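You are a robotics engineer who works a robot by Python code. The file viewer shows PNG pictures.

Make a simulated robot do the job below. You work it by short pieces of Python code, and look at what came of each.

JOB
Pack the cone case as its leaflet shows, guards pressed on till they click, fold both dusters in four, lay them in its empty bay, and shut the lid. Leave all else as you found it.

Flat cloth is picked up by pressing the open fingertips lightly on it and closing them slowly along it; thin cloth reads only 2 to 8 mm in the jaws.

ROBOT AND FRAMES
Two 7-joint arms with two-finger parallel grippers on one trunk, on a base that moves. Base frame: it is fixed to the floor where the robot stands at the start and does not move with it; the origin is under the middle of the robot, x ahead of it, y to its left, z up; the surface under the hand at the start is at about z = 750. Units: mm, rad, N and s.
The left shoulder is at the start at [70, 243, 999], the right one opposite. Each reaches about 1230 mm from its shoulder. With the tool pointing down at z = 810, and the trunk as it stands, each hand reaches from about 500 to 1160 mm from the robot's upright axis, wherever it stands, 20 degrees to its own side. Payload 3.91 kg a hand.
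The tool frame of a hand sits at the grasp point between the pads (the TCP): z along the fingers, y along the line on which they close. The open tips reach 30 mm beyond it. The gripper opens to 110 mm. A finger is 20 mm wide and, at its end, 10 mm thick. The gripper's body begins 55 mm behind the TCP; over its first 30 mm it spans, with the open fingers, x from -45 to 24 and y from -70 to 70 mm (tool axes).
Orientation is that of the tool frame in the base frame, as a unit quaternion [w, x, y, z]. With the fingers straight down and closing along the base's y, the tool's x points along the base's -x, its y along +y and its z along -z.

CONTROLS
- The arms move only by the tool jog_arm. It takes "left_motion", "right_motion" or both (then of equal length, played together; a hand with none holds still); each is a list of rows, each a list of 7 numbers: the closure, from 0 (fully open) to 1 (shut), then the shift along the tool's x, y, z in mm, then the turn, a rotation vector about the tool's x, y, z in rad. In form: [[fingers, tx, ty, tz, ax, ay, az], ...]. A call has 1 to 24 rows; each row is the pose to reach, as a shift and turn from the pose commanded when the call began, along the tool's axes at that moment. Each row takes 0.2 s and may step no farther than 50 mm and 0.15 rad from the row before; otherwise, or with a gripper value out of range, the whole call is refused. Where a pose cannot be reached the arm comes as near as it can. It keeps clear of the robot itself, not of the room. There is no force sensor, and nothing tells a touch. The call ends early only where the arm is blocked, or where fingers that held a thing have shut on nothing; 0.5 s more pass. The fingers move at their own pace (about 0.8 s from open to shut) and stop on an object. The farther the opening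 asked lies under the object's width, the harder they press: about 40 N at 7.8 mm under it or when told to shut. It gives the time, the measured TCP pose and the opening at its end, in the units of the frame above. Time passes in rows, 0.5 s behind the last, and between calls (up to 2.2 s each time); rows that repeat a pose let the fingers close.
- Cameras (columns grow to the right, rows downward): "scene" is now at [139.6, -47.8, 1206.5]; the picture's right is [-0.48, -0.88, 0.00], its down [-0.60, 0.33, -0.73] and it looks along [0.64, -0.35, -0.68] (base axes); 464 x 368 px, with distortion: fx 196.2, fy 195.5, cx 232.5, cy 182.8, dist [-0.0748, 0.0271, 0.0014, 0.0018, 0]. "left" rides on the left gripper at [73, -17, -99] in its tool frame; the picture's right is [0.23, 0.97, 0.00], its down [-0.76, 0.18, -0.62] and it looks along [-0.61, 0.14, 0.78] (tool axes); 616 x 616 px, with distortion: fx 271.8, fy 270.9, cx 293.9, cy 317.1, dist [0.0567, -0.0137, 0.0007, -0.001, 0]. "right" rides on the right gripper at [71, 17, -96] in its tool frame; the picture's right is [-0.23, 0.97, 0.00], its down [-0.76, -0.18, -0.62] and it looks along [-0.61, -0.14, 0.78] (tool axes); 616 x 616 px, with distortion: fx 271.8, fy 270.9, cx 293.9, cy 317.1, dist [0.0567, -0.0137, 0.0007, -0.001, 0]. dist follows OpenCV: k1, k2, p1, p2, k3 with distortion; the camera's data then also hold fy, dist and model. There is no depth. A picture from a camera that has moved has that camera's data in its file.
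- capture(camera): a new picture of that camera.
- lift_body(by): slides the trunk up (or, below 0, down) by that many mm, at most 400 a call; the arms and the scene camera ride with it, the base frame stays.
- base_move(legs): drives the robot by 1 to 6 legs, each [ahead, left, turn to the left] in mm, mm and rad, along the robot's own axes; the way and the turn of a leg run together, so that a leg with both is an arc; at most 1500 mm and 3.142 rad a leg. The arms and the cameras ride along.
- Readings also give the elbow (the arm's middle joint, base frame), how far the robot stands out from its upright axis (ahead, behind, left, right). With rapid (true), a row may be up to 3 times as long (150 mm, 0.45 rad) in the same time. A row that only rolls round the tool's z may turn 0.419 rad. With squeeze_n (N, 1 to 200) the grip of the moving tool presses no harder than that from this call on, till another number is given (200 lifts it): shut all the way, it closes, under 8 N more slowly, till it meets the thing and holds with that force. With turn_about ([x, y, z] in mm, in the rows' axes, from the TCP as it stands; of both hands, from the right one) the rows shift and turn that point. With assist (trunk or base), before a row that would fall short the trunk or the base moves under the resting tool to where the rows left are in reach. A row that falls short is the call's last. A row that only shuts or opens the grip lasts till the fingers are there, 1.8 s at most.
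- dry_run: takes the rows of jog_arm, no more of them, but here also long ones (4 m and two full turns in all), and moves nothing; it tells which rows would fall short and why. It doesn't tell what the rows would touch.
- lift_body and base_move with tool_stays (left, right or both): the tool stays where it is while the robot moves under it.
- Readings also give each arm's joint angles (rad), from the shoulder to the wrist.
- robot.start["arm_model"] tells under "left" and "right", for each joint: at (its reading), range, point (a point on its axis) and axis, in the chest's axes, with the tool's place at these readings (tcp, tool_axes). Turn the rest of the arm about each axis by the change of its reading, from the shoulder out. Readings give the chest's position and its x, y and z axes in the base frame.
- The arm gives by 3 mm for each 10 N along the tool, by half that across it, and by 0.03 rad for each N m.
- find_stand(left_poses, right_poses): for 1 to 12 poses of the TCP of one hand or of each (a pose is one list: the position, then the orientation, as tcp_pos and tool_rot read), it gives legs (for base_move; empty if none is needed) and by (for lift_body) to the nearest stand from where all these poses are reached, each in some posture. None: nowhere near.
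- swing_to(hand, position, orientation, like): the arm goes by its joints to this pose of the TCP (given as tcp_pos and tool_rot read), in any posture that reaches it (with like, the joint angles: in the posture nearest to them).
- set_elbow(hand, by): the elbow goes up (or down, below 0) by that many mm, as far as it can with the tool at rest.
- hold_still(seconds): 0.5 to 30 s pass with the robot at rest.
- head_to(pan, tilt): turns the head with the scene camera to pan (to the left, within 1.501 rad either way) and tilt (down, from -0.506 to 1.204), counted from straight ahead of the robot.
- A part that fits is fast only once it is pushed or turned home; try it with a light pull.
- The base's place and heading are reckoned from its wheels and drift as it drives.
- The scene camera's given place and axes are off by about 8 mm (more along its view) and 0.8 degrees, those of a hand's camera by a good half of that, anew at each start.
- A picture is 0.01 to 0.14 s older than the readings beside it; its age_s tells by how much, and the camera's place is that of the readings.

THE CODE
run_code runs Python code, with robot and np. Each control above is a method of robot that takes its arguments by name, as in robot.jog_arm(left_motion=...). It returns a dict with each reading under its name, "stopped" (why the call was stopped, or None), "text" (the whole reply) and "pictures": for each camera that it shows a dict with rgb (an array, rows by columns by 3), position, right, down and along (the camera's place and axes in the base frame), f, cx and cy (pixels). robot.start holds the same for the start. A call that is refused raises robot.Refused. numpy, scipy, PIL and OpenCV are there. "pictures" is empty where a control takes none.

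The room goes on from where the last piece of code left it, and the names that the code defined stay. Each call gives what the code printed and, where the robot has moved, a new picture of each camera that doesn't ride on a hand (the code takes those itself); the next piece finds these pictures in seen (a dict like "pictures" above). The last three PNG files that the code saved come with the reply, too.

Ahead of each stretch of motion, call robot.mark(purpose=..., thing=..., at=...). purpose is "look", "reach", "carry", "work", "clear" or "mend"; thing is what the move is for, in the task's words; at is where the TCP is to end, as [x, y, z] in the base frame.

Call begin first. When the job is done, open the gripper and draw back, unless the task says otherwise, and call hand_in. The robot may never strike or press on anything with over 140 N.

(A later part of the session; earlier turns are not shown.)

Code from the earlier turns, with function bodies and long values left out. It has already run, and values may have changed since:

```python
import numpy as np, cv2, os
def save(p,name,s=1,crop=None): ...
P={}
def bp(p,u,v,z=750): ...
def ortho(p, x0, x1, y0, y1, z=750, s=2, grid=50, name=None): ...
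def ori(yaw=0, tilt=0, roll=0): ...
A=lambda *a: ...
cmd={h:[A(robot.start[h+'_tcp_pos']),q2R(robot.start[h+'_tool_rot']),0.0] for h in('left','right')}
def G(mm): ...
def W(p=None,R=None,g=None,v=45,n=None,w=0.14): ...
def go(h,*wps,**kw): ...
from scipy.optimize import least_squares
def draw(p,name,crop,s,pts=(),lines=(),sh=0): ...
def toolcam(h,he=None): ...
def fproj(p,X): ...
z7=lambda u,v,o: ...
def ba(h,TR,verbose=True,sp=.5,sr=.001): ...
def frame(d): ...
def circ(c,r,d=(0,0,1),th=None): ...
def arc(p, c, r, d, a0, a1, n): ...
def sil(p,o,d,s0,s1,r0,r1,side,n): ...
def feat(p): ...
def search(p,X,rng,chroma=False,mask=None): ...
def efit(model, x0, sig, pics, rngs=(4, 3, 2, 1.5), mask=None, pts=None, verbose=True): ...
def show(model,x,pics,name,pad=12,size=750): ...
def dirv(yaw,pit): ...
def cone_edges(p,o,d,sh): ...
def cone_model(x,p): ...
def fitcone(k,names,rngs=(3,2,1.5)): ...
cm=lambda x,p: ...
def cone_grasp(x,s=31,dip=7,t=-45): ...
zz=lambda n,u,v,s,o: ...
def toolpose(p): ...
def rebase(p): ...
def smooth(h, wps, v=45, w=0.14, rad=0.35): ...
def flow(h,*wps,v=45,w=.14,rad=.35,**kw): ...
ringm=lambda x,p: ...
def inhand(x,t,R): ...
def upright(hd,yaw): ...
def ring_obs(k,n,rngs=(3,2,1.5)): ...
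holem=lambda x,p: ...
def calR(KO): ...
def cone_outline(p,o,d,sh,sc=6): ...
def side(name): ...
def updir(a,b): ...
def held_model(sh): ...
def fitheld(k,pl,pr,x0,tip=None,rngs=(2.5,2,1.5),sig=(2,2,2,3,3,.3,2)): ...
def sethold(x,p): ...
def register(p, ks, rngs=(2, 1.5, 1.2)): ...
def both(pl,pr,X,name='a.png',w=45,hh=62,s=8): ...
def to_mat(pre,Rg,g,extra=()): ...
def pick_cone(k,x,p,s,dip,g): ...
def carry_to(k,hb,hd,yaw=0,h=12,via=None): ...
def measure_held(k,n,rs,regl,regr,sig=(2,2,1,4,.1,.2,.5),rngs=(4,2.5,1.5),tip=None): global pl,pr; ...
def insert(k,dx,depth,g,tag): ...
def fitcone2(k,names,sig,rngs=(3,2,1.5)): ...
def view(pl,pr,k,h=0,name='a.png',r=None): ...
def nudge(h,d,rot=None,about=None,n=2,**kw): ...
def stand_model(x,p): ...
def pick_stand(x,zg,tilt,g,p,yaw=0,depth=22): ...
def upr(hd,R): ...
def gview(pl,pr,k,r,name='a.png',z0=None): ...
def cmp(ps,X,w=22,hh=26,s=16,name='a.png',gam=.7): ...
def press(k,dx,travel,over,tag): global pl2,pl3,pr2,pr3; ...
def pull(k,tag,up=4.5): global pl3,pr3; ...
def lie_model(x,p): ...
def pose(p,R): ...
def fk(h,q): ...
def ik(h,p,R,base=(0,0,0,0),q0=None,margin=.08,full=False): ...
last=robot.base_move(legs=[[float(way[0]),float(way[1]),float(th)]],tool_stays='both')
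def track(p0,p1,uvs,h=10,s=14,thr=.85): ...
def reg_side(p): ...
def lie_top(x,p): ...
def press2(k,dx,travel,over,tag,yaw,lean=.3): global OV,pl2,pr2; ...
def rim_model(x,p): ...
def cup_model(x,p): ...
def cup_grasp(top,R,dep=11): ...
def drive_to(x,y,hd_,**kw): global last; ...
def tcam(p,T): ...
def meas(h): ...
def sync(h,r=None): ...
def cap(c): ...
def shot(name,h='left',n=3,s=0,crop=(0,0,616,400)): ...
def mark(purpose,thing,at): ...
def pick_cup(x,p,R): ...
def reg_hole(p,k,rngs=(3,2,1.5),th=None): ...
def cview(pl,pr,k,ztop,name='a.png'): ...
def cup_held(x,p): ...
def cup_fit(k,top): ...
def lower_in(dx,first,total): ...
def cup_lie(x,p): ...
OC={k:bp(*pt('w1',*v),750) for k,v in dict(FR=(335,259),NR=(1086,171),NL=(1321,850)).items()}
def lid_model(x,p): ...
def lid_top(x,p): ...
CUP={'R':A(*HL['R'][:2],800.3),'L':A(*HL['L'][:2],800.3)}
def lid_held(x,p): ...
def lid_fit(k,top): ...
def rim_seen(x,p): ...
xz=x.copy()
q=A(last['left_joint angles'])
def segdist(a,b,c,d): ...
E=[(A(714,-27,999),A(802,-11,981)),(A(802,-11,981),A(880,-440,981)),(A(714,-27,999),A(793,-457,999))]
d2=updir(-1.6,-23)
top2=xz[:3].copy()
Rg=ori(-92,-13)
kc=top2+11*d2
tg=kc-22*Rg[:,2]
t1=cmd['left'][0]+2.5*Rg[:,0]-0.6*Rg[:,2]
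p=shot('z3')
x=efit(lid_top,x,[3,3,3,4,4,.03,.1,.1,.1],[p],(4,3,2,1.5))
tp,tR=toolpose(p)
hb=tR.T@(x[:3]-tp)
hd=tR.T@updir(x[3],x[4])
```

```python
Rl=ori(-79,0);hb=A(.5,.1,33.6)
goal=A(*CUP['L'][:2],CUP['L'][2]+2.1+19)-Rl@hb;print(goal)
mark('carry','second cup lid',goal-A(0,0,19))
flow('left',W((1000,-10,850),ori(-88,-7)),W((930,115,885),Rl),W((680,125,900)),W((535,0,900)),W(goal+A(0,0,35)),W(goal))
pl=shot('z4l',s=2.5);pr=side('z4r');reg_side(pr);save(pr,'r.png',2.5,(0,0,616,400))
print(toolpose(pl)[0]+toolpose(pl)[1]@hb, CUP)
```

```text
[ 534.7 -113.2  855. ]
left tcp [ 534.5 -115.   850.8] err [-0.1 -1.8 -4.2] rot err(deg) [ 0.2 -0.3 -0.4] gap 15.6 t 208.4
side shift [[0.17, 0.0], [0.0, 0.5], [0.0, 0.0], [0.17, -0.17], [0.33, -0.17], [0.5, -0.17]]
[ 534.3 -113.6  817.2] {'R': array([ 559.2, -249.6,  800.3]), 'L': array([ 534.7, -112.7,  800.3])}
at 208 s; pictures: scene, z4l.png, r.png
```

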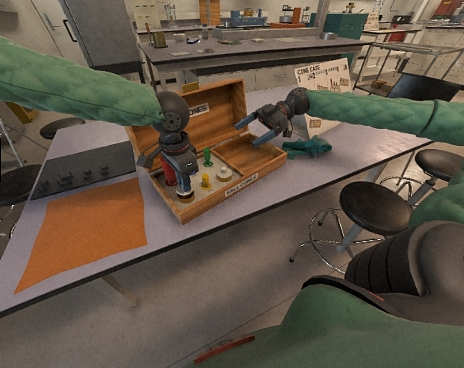

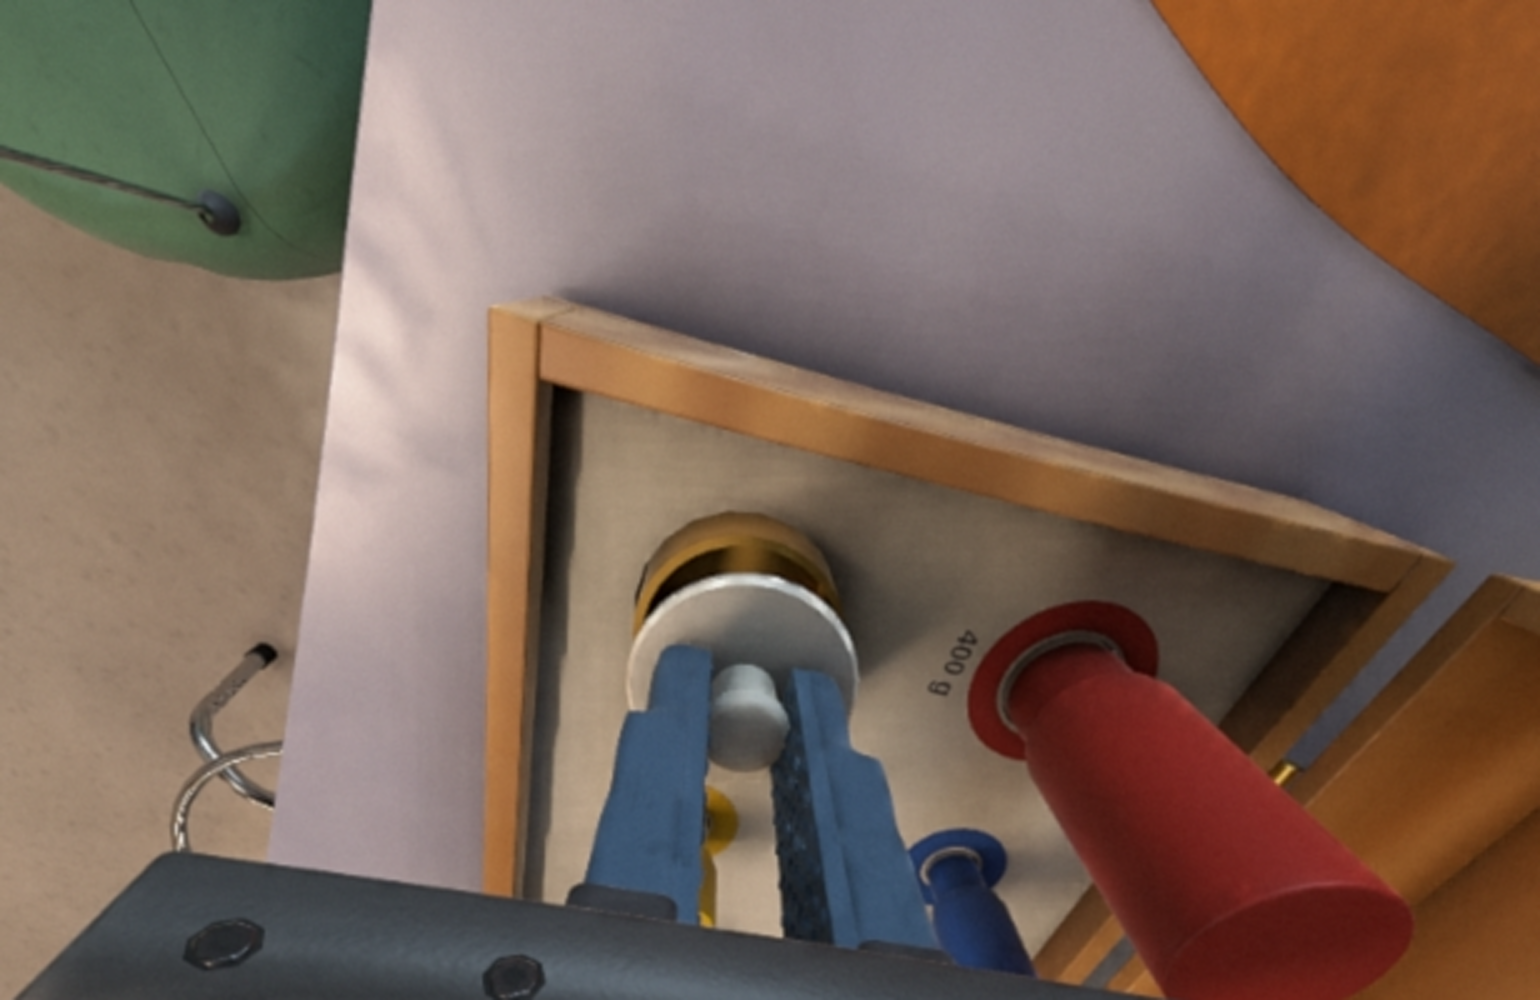

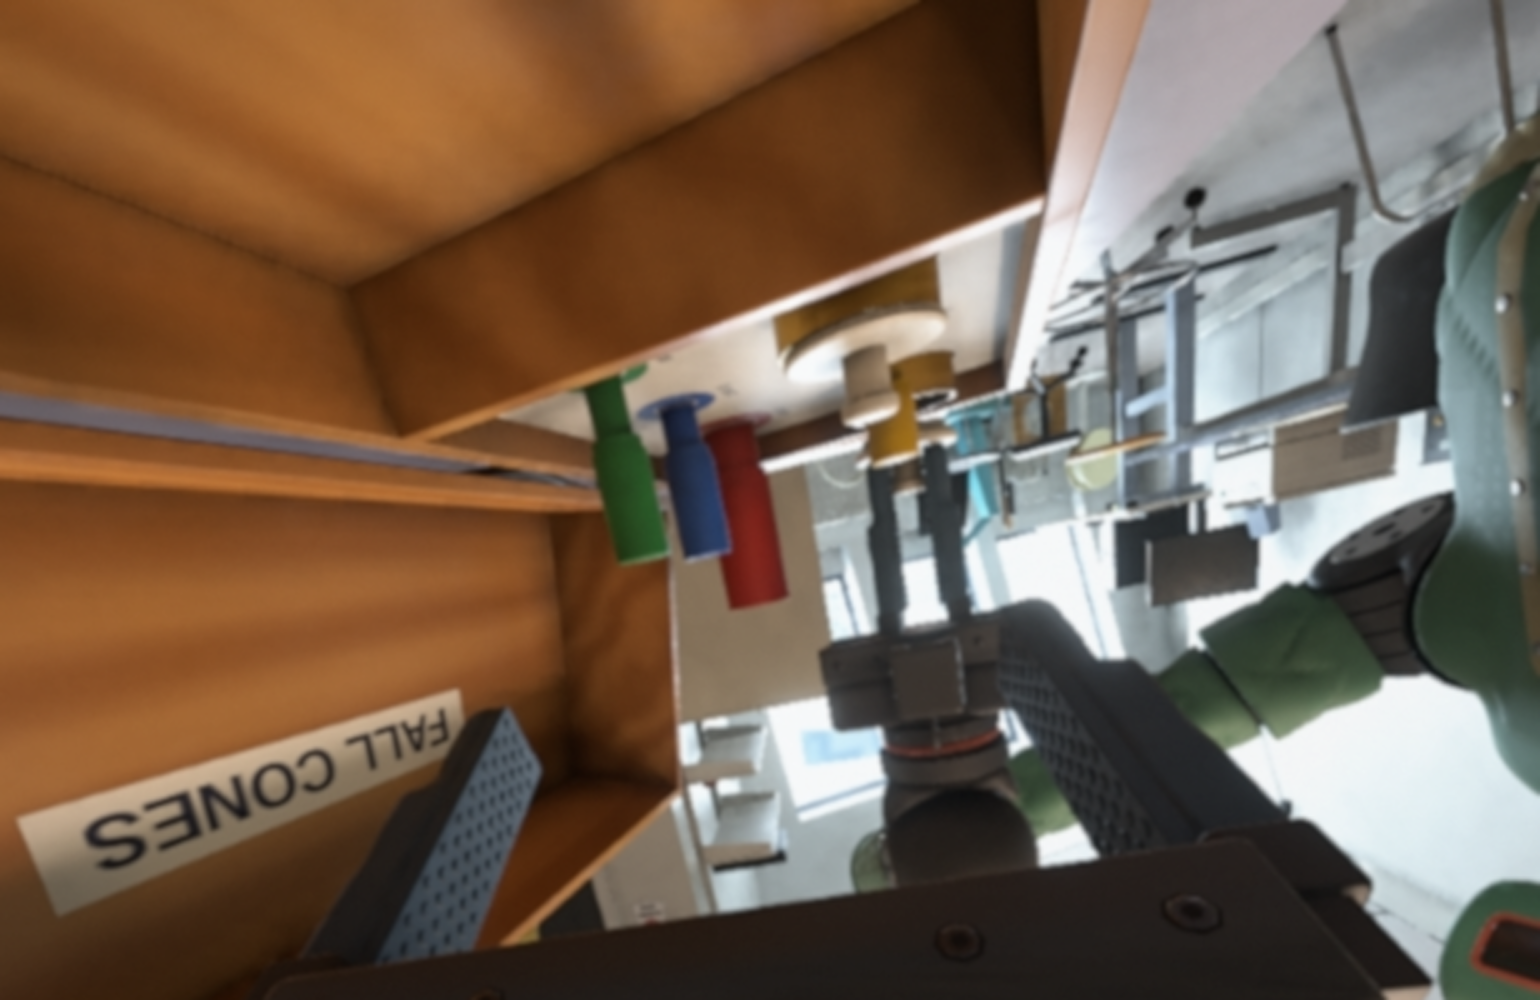

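```python
top=toolpose(pl)[0]+toolpose(pl)[1]@hb
cx=efit(rim_seen,CUP['L'],[2,2,.2],[pl],(2,1.5))
lx=efit(lid_held,[*top,0,0],[2,2,.7,.5,.5],[pl],(3,2,1.5))
c=fproj(pl,lx[:3]-A(0,0,6))[0].astype(int);w=58
L=[X for X,_ in rim_seen(cx,pl)]+[X for X,_ in lid_held(lx,pl)]+[arc(pl,A(*cx[:2],784.5),24.8,A(0,0,1.),-80,80,30)]
a=draw(pl,None,(c[0]-w,c[1]-w,c[0]+w,c[1]+w),6.5,lines=L,sh=.7);b=draw(pl,None,(c[0]-w,c[1]-w,c[0]+w,c[1]+w),6.5,sh=.7)
save(np.hstack([a,b]),'a.png');print(cx[:2]-lx[:2],c)
```

```text
fit [535.34, -111.84, 800.29] n 15 rms 1.02
fit [534.48, -113.77, 816.93, 0.04, -0.04] n 45 rms 0.45
[0.9 1.9] [296 270]
at 208 s; pictures: a.png
```

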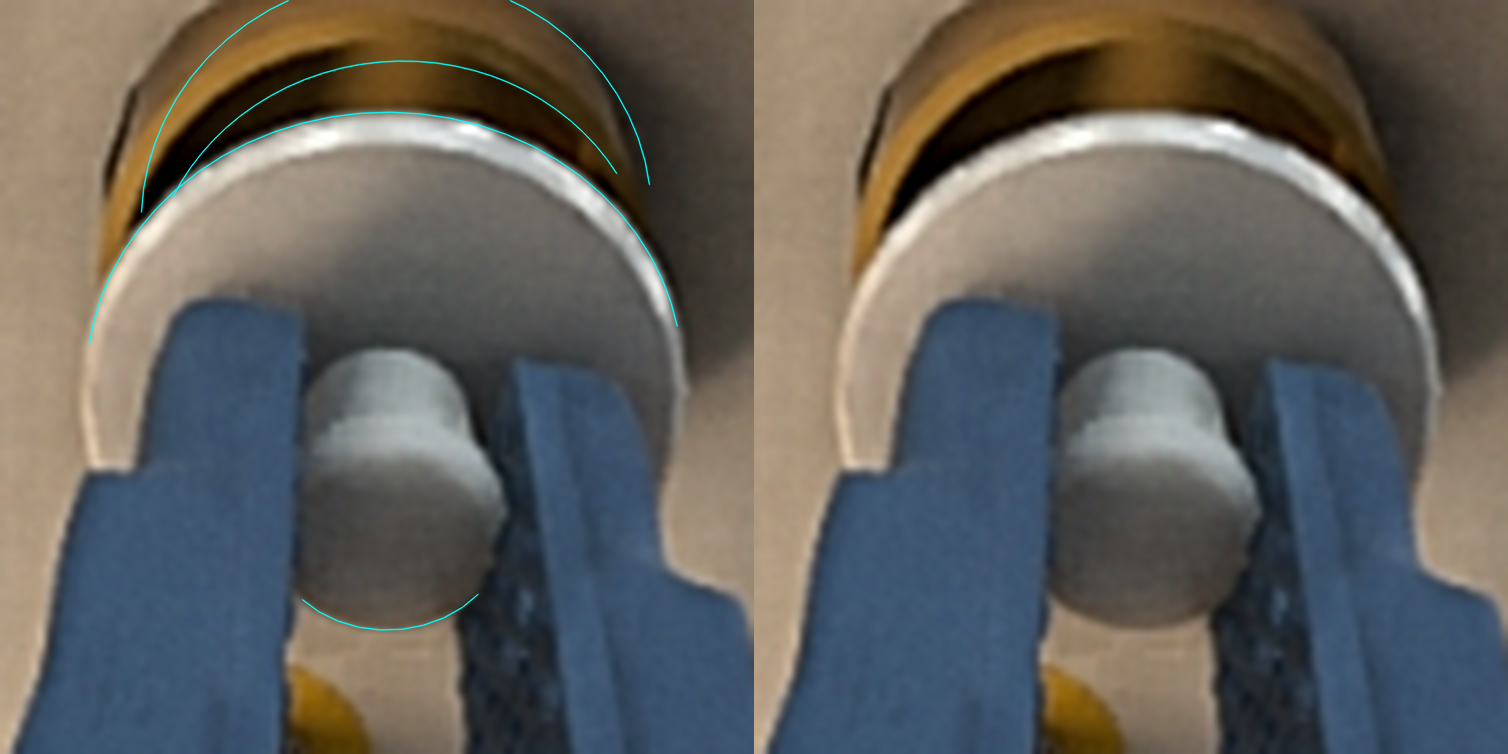

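```python
o=(c[0]-w,c[1]-w)
pp=[(131,228),(151,180),(196,122),(246,80),(306,50),(446,46),(506,73),(556,115)]
X=np.array([bp(pl,(u+.5)/6.5-.5+o[0],(v+.5)/6.5-.5+o[1],800.3) for u,v in pp])
s=least_squares(lambda c:np.linalg.norm(X[:,:2]-c,axis=1)-22.65,[533,-110]);print(s.x,s.fun)
cx=efit(rim_seen,[*s.x,800.3],[2,2,.05],[pl],(1.2,1))
L=[X for X,_ in rim_seen(cx,pl)]+[arc(pl,A(*cx[:2],784.5),24.8,A(0,0,1.),-80,80,30),arc(pl,A(*cx[:2],800.3),24.8,A(0,0,1.),-90,90,30)]
cr=(c[0]-55,c[1]-75,c[0]+55,c[1]+15)
a=draw(pl,None,cr,7,lines=L,sh=.7);b=draw(pl,None,cr,7,sh=.7)
save(np.hstack([a,b]),'a.png');print(cx[:2]-lx[:2])
```

```text
[ 533.1 -111.2] [ 0.1 -0.1 -0.3 -0.1  0.2  0.3  0.  -0.4]
fit [532.84, -111.21, 800.3] n 28 rms 0.25
[-1.6  2.6]
at 208 s; pictures: a.png
```

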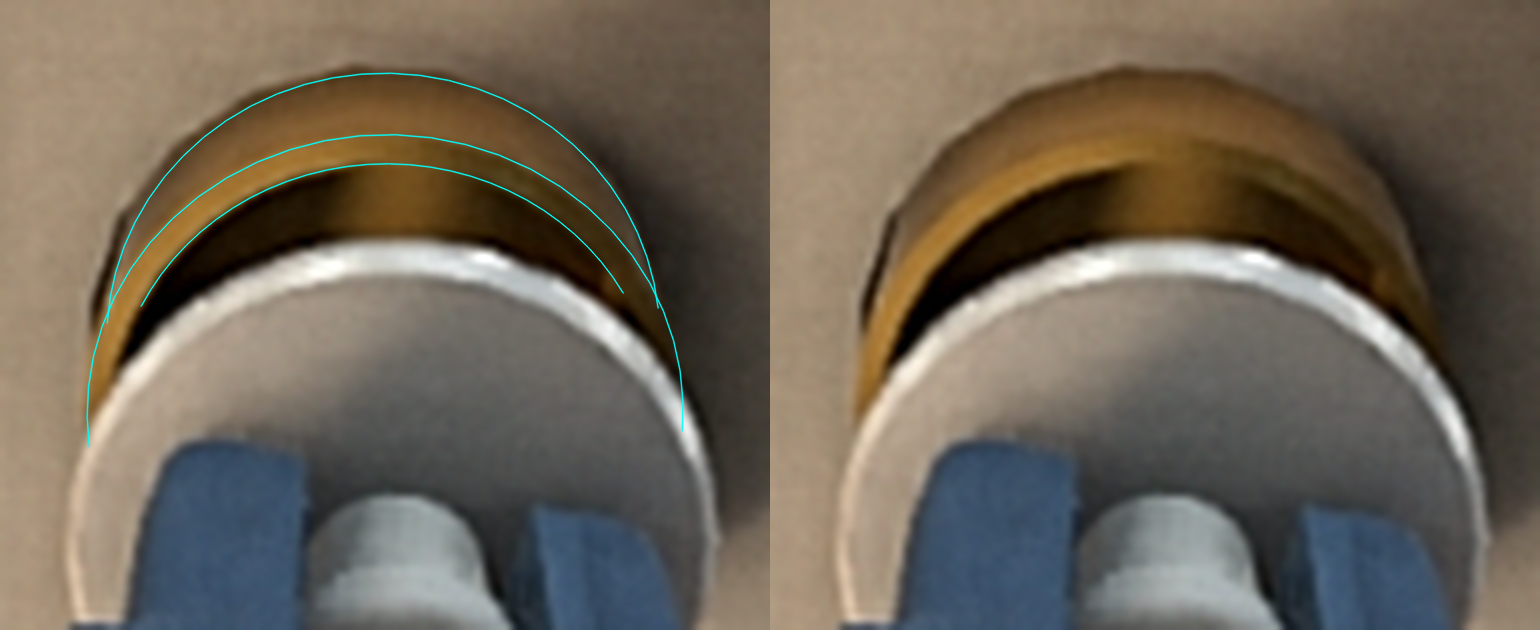

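```python
c0=cmd['left'][0]+A(-1.6,2.5,0)
mark('carry','second cup lid',c0-A(0,0,19))
go('left',W(c0-A(0,0,4),n=1),W(c0-A(0,0,7),n=1),W(c0-A(0,0,17),n=3))
pl=shot('z5l');pr=side('z5r');reg_side(pr)
top=toolpose(pl)[0]+toolpose(pl)[1]@hb;print(top)
lx2=efit(lid_held,[*top,0,0],[2,2,.7,.5,.5],[pl],(3,2,1.5))
a=draw(pl,None,(241,205,351,315),7,sh=.7);b=draw(pr,None,(295,100,405,210),7,sh=.7)
save(np.hstack([a,b]),'a.png')
```

```text
left tcp [ 533.9 -112.5  835.2] err [ 0.8 -1.8 -2.8] rot err(deg) [ 0.  -0.3 -0.4] gap 15.6 t 209.6
side shift [[-0.17, -0.5], [-0.33, 0.33], [0.0, 0.0], [0.0, -0.17], [-0.17, -0.17], [-0.17, -0.33]]
[ 533.7 -111.2  801.4]
fit [534.09, -111.81, 800.46, 0.04, -0.04] n 45 rms 0.81
at 210 s; pictures: scene, a.png
```

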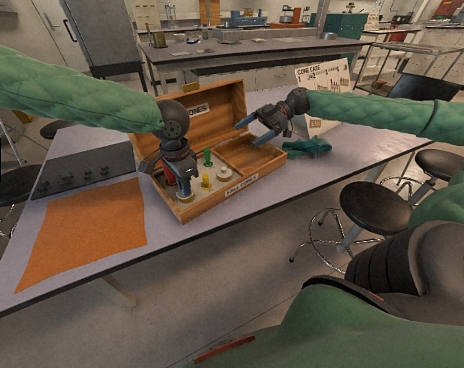

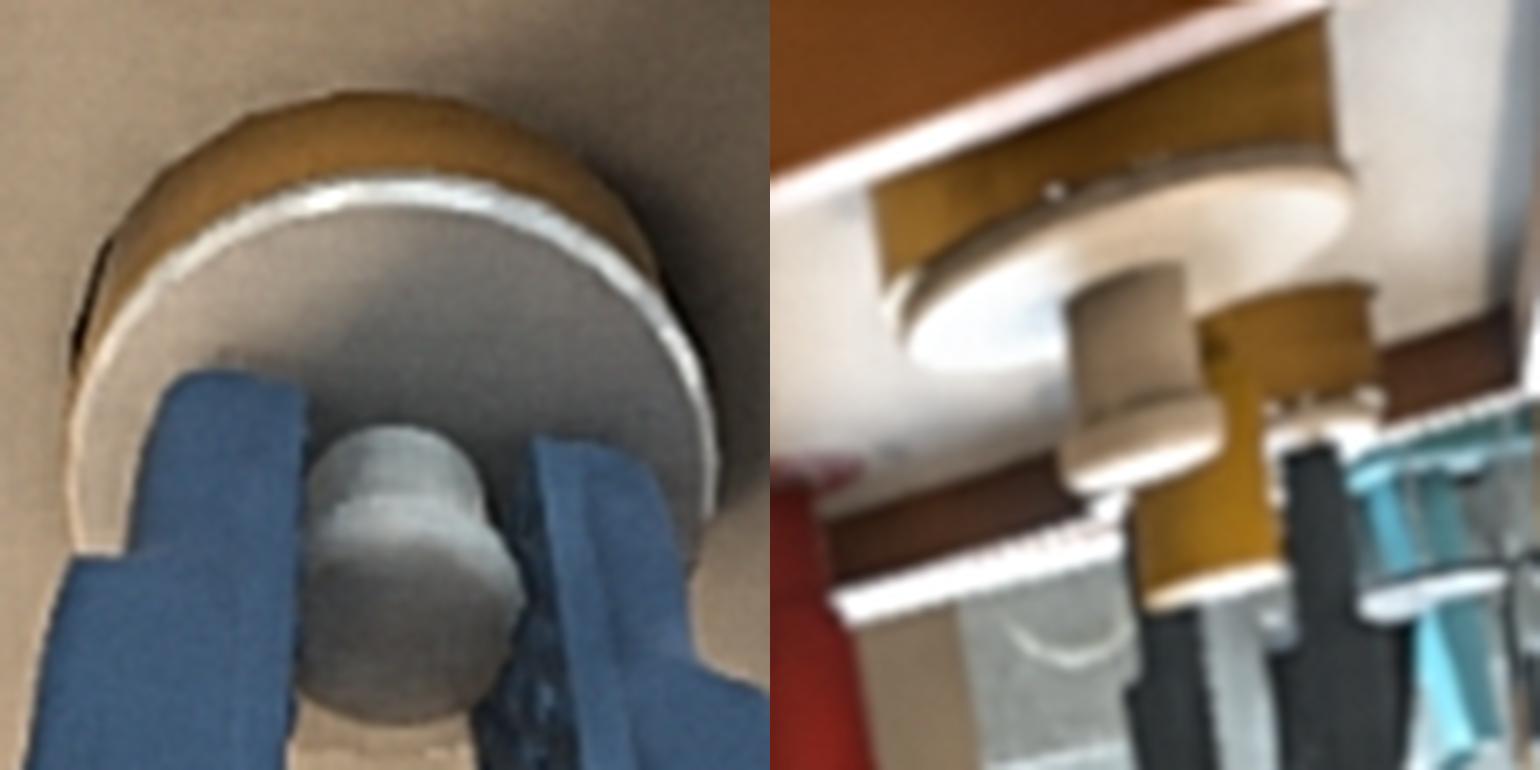

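```python
ps=[cap('scene') for i in range(6)];sc=ps[-1];sc['rgb']=np.mean([q['rgb'] for q in ps],0).round().astype('u1')
ortho(sc,350,1100,-1200,450,750,0.95,50,'a.png')
p=P['right0'];print(p['position'],p.get('hand'))
save(p,'b.png',2)
ortho(p,380,900,-950,-400,752,2,50,'c.png')
```

```text
[ 576.6 -615.  1012.2] right
at 210 s; pictures: a.png, b.png, c.png
```

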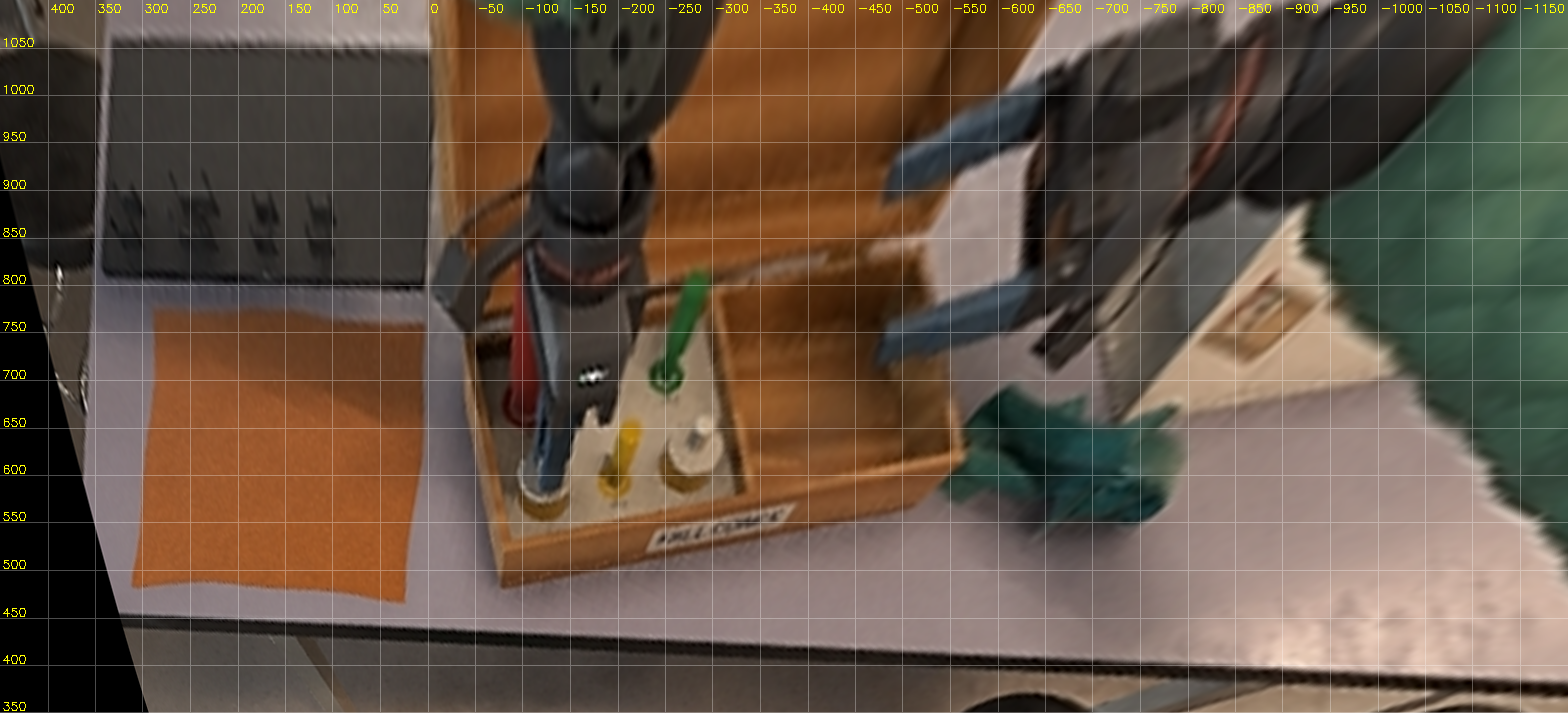

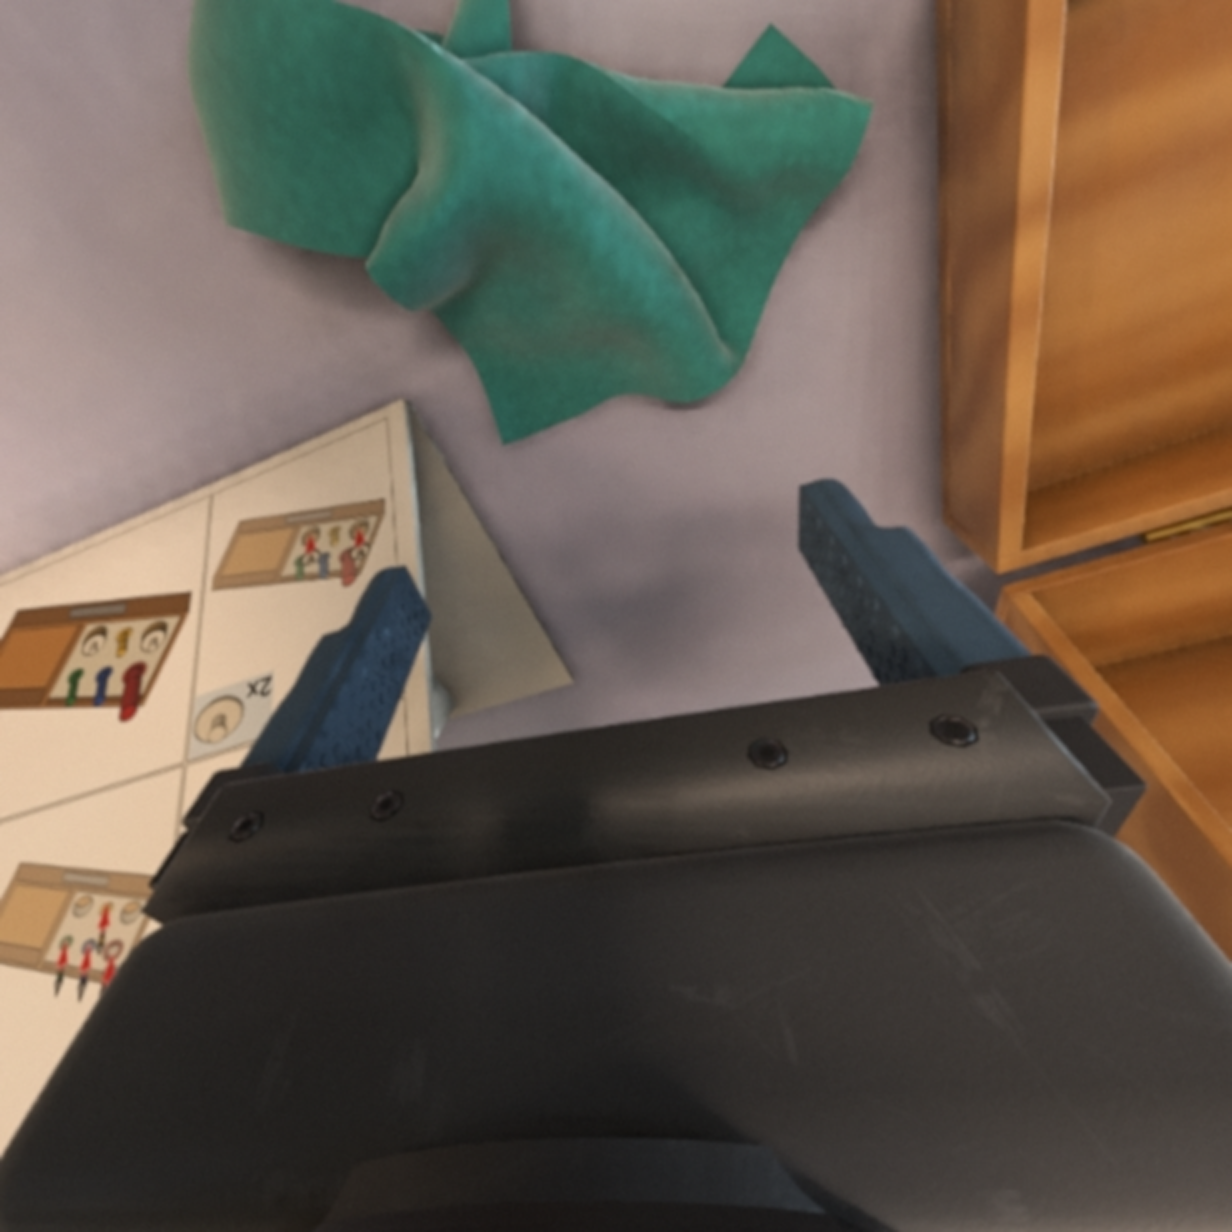

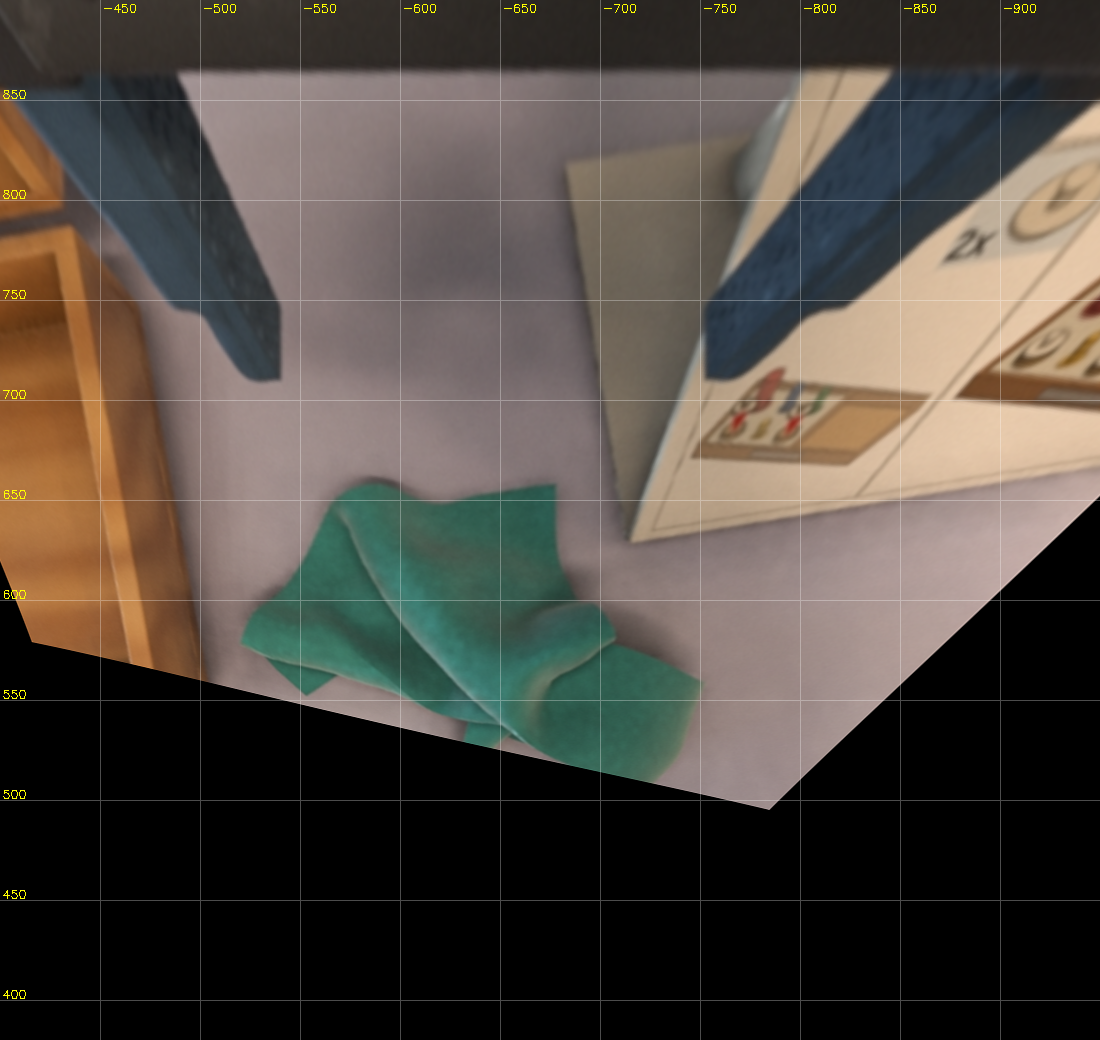

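```python
def omask(im):
    hsv=cv2.cvtColor(im,cv2.COLOR_RGB2HSV);return (hsv[...,0]>6)&(hsv[...,0]<18)&(hsv[...,1]>170)&(hsv[...,2]>70)
print(OC)
OCa=np.array(list(OC.values())) if isinstance(OC,dict) else np.array(OC)
for n,p in P.items():
    if p.get('hand')!='left': continue
    C=np.c_[OCa[:,:2],np.full(4,751)]
    uv=fproj(p,C);dep=(C-p['position'])@A(p['along'])
    ok=(uv[:,0]>5)&(uv[:,0]<610)&(uv[:,1]>5)&(uv[:,1]<345)&(dep>0)
    if ok.sum()>=2: print(n,np.round(p['position']),ok.astype(int),np.round(dep))
```

```text
{'FR': array([747.8,   6.1, 750. ]), 'NR': array([457.2,  30.5, 750. ]), 'NL': array([475.9, 319.5, 750. ])}
Traceback (most recent call last):
  File "code112", line 7, in <module>
    C=np.c_[OCa[:,:2],np.full(4,751)]
      ~~~~~^^^^^^^^^^^^^^^^^^^^^^^^^^
ValueError: all the input array dimensions except for the concatenation axis must match exactly, but along dimension 0, the array at index 0 has size 3 and the array at index 1 has size 4
at 210 s; pictures: none, as the robot has not moved
```

```python
OC['FL']=A(767,294,750)
C=np.array([OC[k] for k in('FR','FL','NR','NL')])
for n,p in P.items():
    if p.get('hand')!='left': continue
    uv=fproj(p,C);dep=(C-p['position'])@A(p['along'])
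    ok=(uv[:,0]>5)&(uv[:,0]<610)&(uv[:,1]>5)&(uv[:,1]<345)&(dep>0)
    if ok.sum()>=1 and omask(p['rgb']).mean()>.06: print(n,np.round(p['position']),ok.astype(int),np.round(dep),round(omask(p['rgb']).mean(),2))
```

```text
left0 [ 570.   -6. 1071.] [1 1 0 0] [362. 414. 192. 244.] 0.26
m1 [ 736.  143. 1078.] [1 1 0 0] [276. 324. 147. 195.] 0.17
m2 [ 947.  154. 1037.] [1 1 0 0] [257. 297. 250. 290.] 0.09
b1 [890.  89. 948.] [1 1 0 0] [199. 239. 235. 276.] 0.12
b2 [860.  90. 919.] [1 1 0 0] [166. 206. 201. 241.] 0.15
b3 [850.  91. 989.] [1 1 0 1] [235. 274. 270. 309.] 0.16
b4 [ 489. -152.  948.] [1 1 0 0] [334. 391.  72. 129.] 0.14
b5 [ 494. -183.  861.] [1 0 0 0] [290. 350.   8.  67.] 0.1
b6 [ 493. -183.  841.] [1 0 0 0] [286. 346.   3.  62.] 0.08
b7 [ 491. -183.  836.] [1 0 0 0] [287. 347.   4.  63.] 0.08
c1 [891. 216. 945.] [0 1 0 0] [179. 217. 218. 257.] 0.12
c2l [ 484. -115.  853.] [1 1 0 0] [289. 347.   7.  64.] 0.06
g1 [891. 288. 937.] [0 1 0 0] [158. 199. 195. 235.] 0.09
g2l [ 507. -250.  851.] [1 0 0 0] [286. 347.   5.  65.] 0.15
g3l [ 509. -251.  847.] [1 0 0 0] [284. 345.   2.  63.] 0.15
g4l [ 508. -251.  834.] [1 0 0 0] [282. 342.   1.  60.] 0.11
g5l [ 508. -251.  834.] [1 0 0 0] [283. 342.   1.  60.] 0.11
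y1 [880. 147. 940.] [1 1 0 0] [180. 219. 211. 250.] 0.15
h2l [ 547. -250.  968.] [1 0 0 0] [325. 381. 101. 157.] 0.16
h3l [ 547. -250.  930.] [1 0 0 0] [302. 357.  77. 132.] 0.15
h4l [ 547. -250.  929.] [1 0 0 0] [301. 357.  77. 132.] 0.15
h5l [ 548. -250.  933.] [1 0 0 0] [303. 358.  79. 134.] 0.15
i2l [ 539. -184.  972.] [1 0 1 0] [325. 381. 101. 157.] 0.16
i3pl [ 537. -183.  929.] [1 0 0 0] [300. 355.  76. 131.] 0.09
i4ul [ 536. -183.  933.] [1 0 0 0] [302. 357.  78. 132.] 0.09
j3l [ 491. -145.  926.] [1 1 0 0] [289. 403.  23. 136.] 0.15
j4l [ 491. -141.  885.] [1 1 0 1] [289. 401.  22. 135.] 0.09
j5pl [ 492. -142.  861.] [1 1 0 1] [287. 403.  22. 138.] 0.07
j6l [ 493. -141.  865.] [1 1 0 1] [286. 402.  22. 138.] 0.07
k2l [ 411. -223.  855.] [1 1 0 0] [389. 495. 119. 225.] 0.08
k4l [ 409. -223.  835.] [1 1 0 0] [392. 500. 123. 231.] 0.06
n0 [ 411. -218.  881.] [1 1 0 0] [388. 500. 121. 233.] 0.11
n1 [ 407. -224.  881.] [1 1 0 0] [392. 501. 124. 233.] 0.11
v2l [645. 200. 952.] [1 1 1 0] [ 279.   74.  104. -102.] 0.17
w0 [645. 200. 952.] [1 0 1 0] [ 278.   73.  104. -103.] 0.17
w1 [728. 231. 984.] [1 0 1 1] [236. 220. 288. 272.] 0.2
w2 [737. 223. 908.] [1 0 0 0] [156. 148. 212. 205.] 0.29
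w3 [732. 217. 978.] [1 0 1 1] [223. 216. 280. 273.] 0.2
x3l [ 527. -186.  942.] [1 0 0 0] [ 102.  -53.   14. -142.] 0.06
at 210 s; pictures: none, as the robot has not moved
```

```python
ortho(P['w1'],420,800,-40,390,751,3,50,'a.png')
ortho(P['m1'],420,800,-40,390,751,3,50,'b.png')
save(P['right0'],'c.png',4,(80,0,460,240))
```

```text
at 210 s; pictures: a.png, b.png, c.png
```

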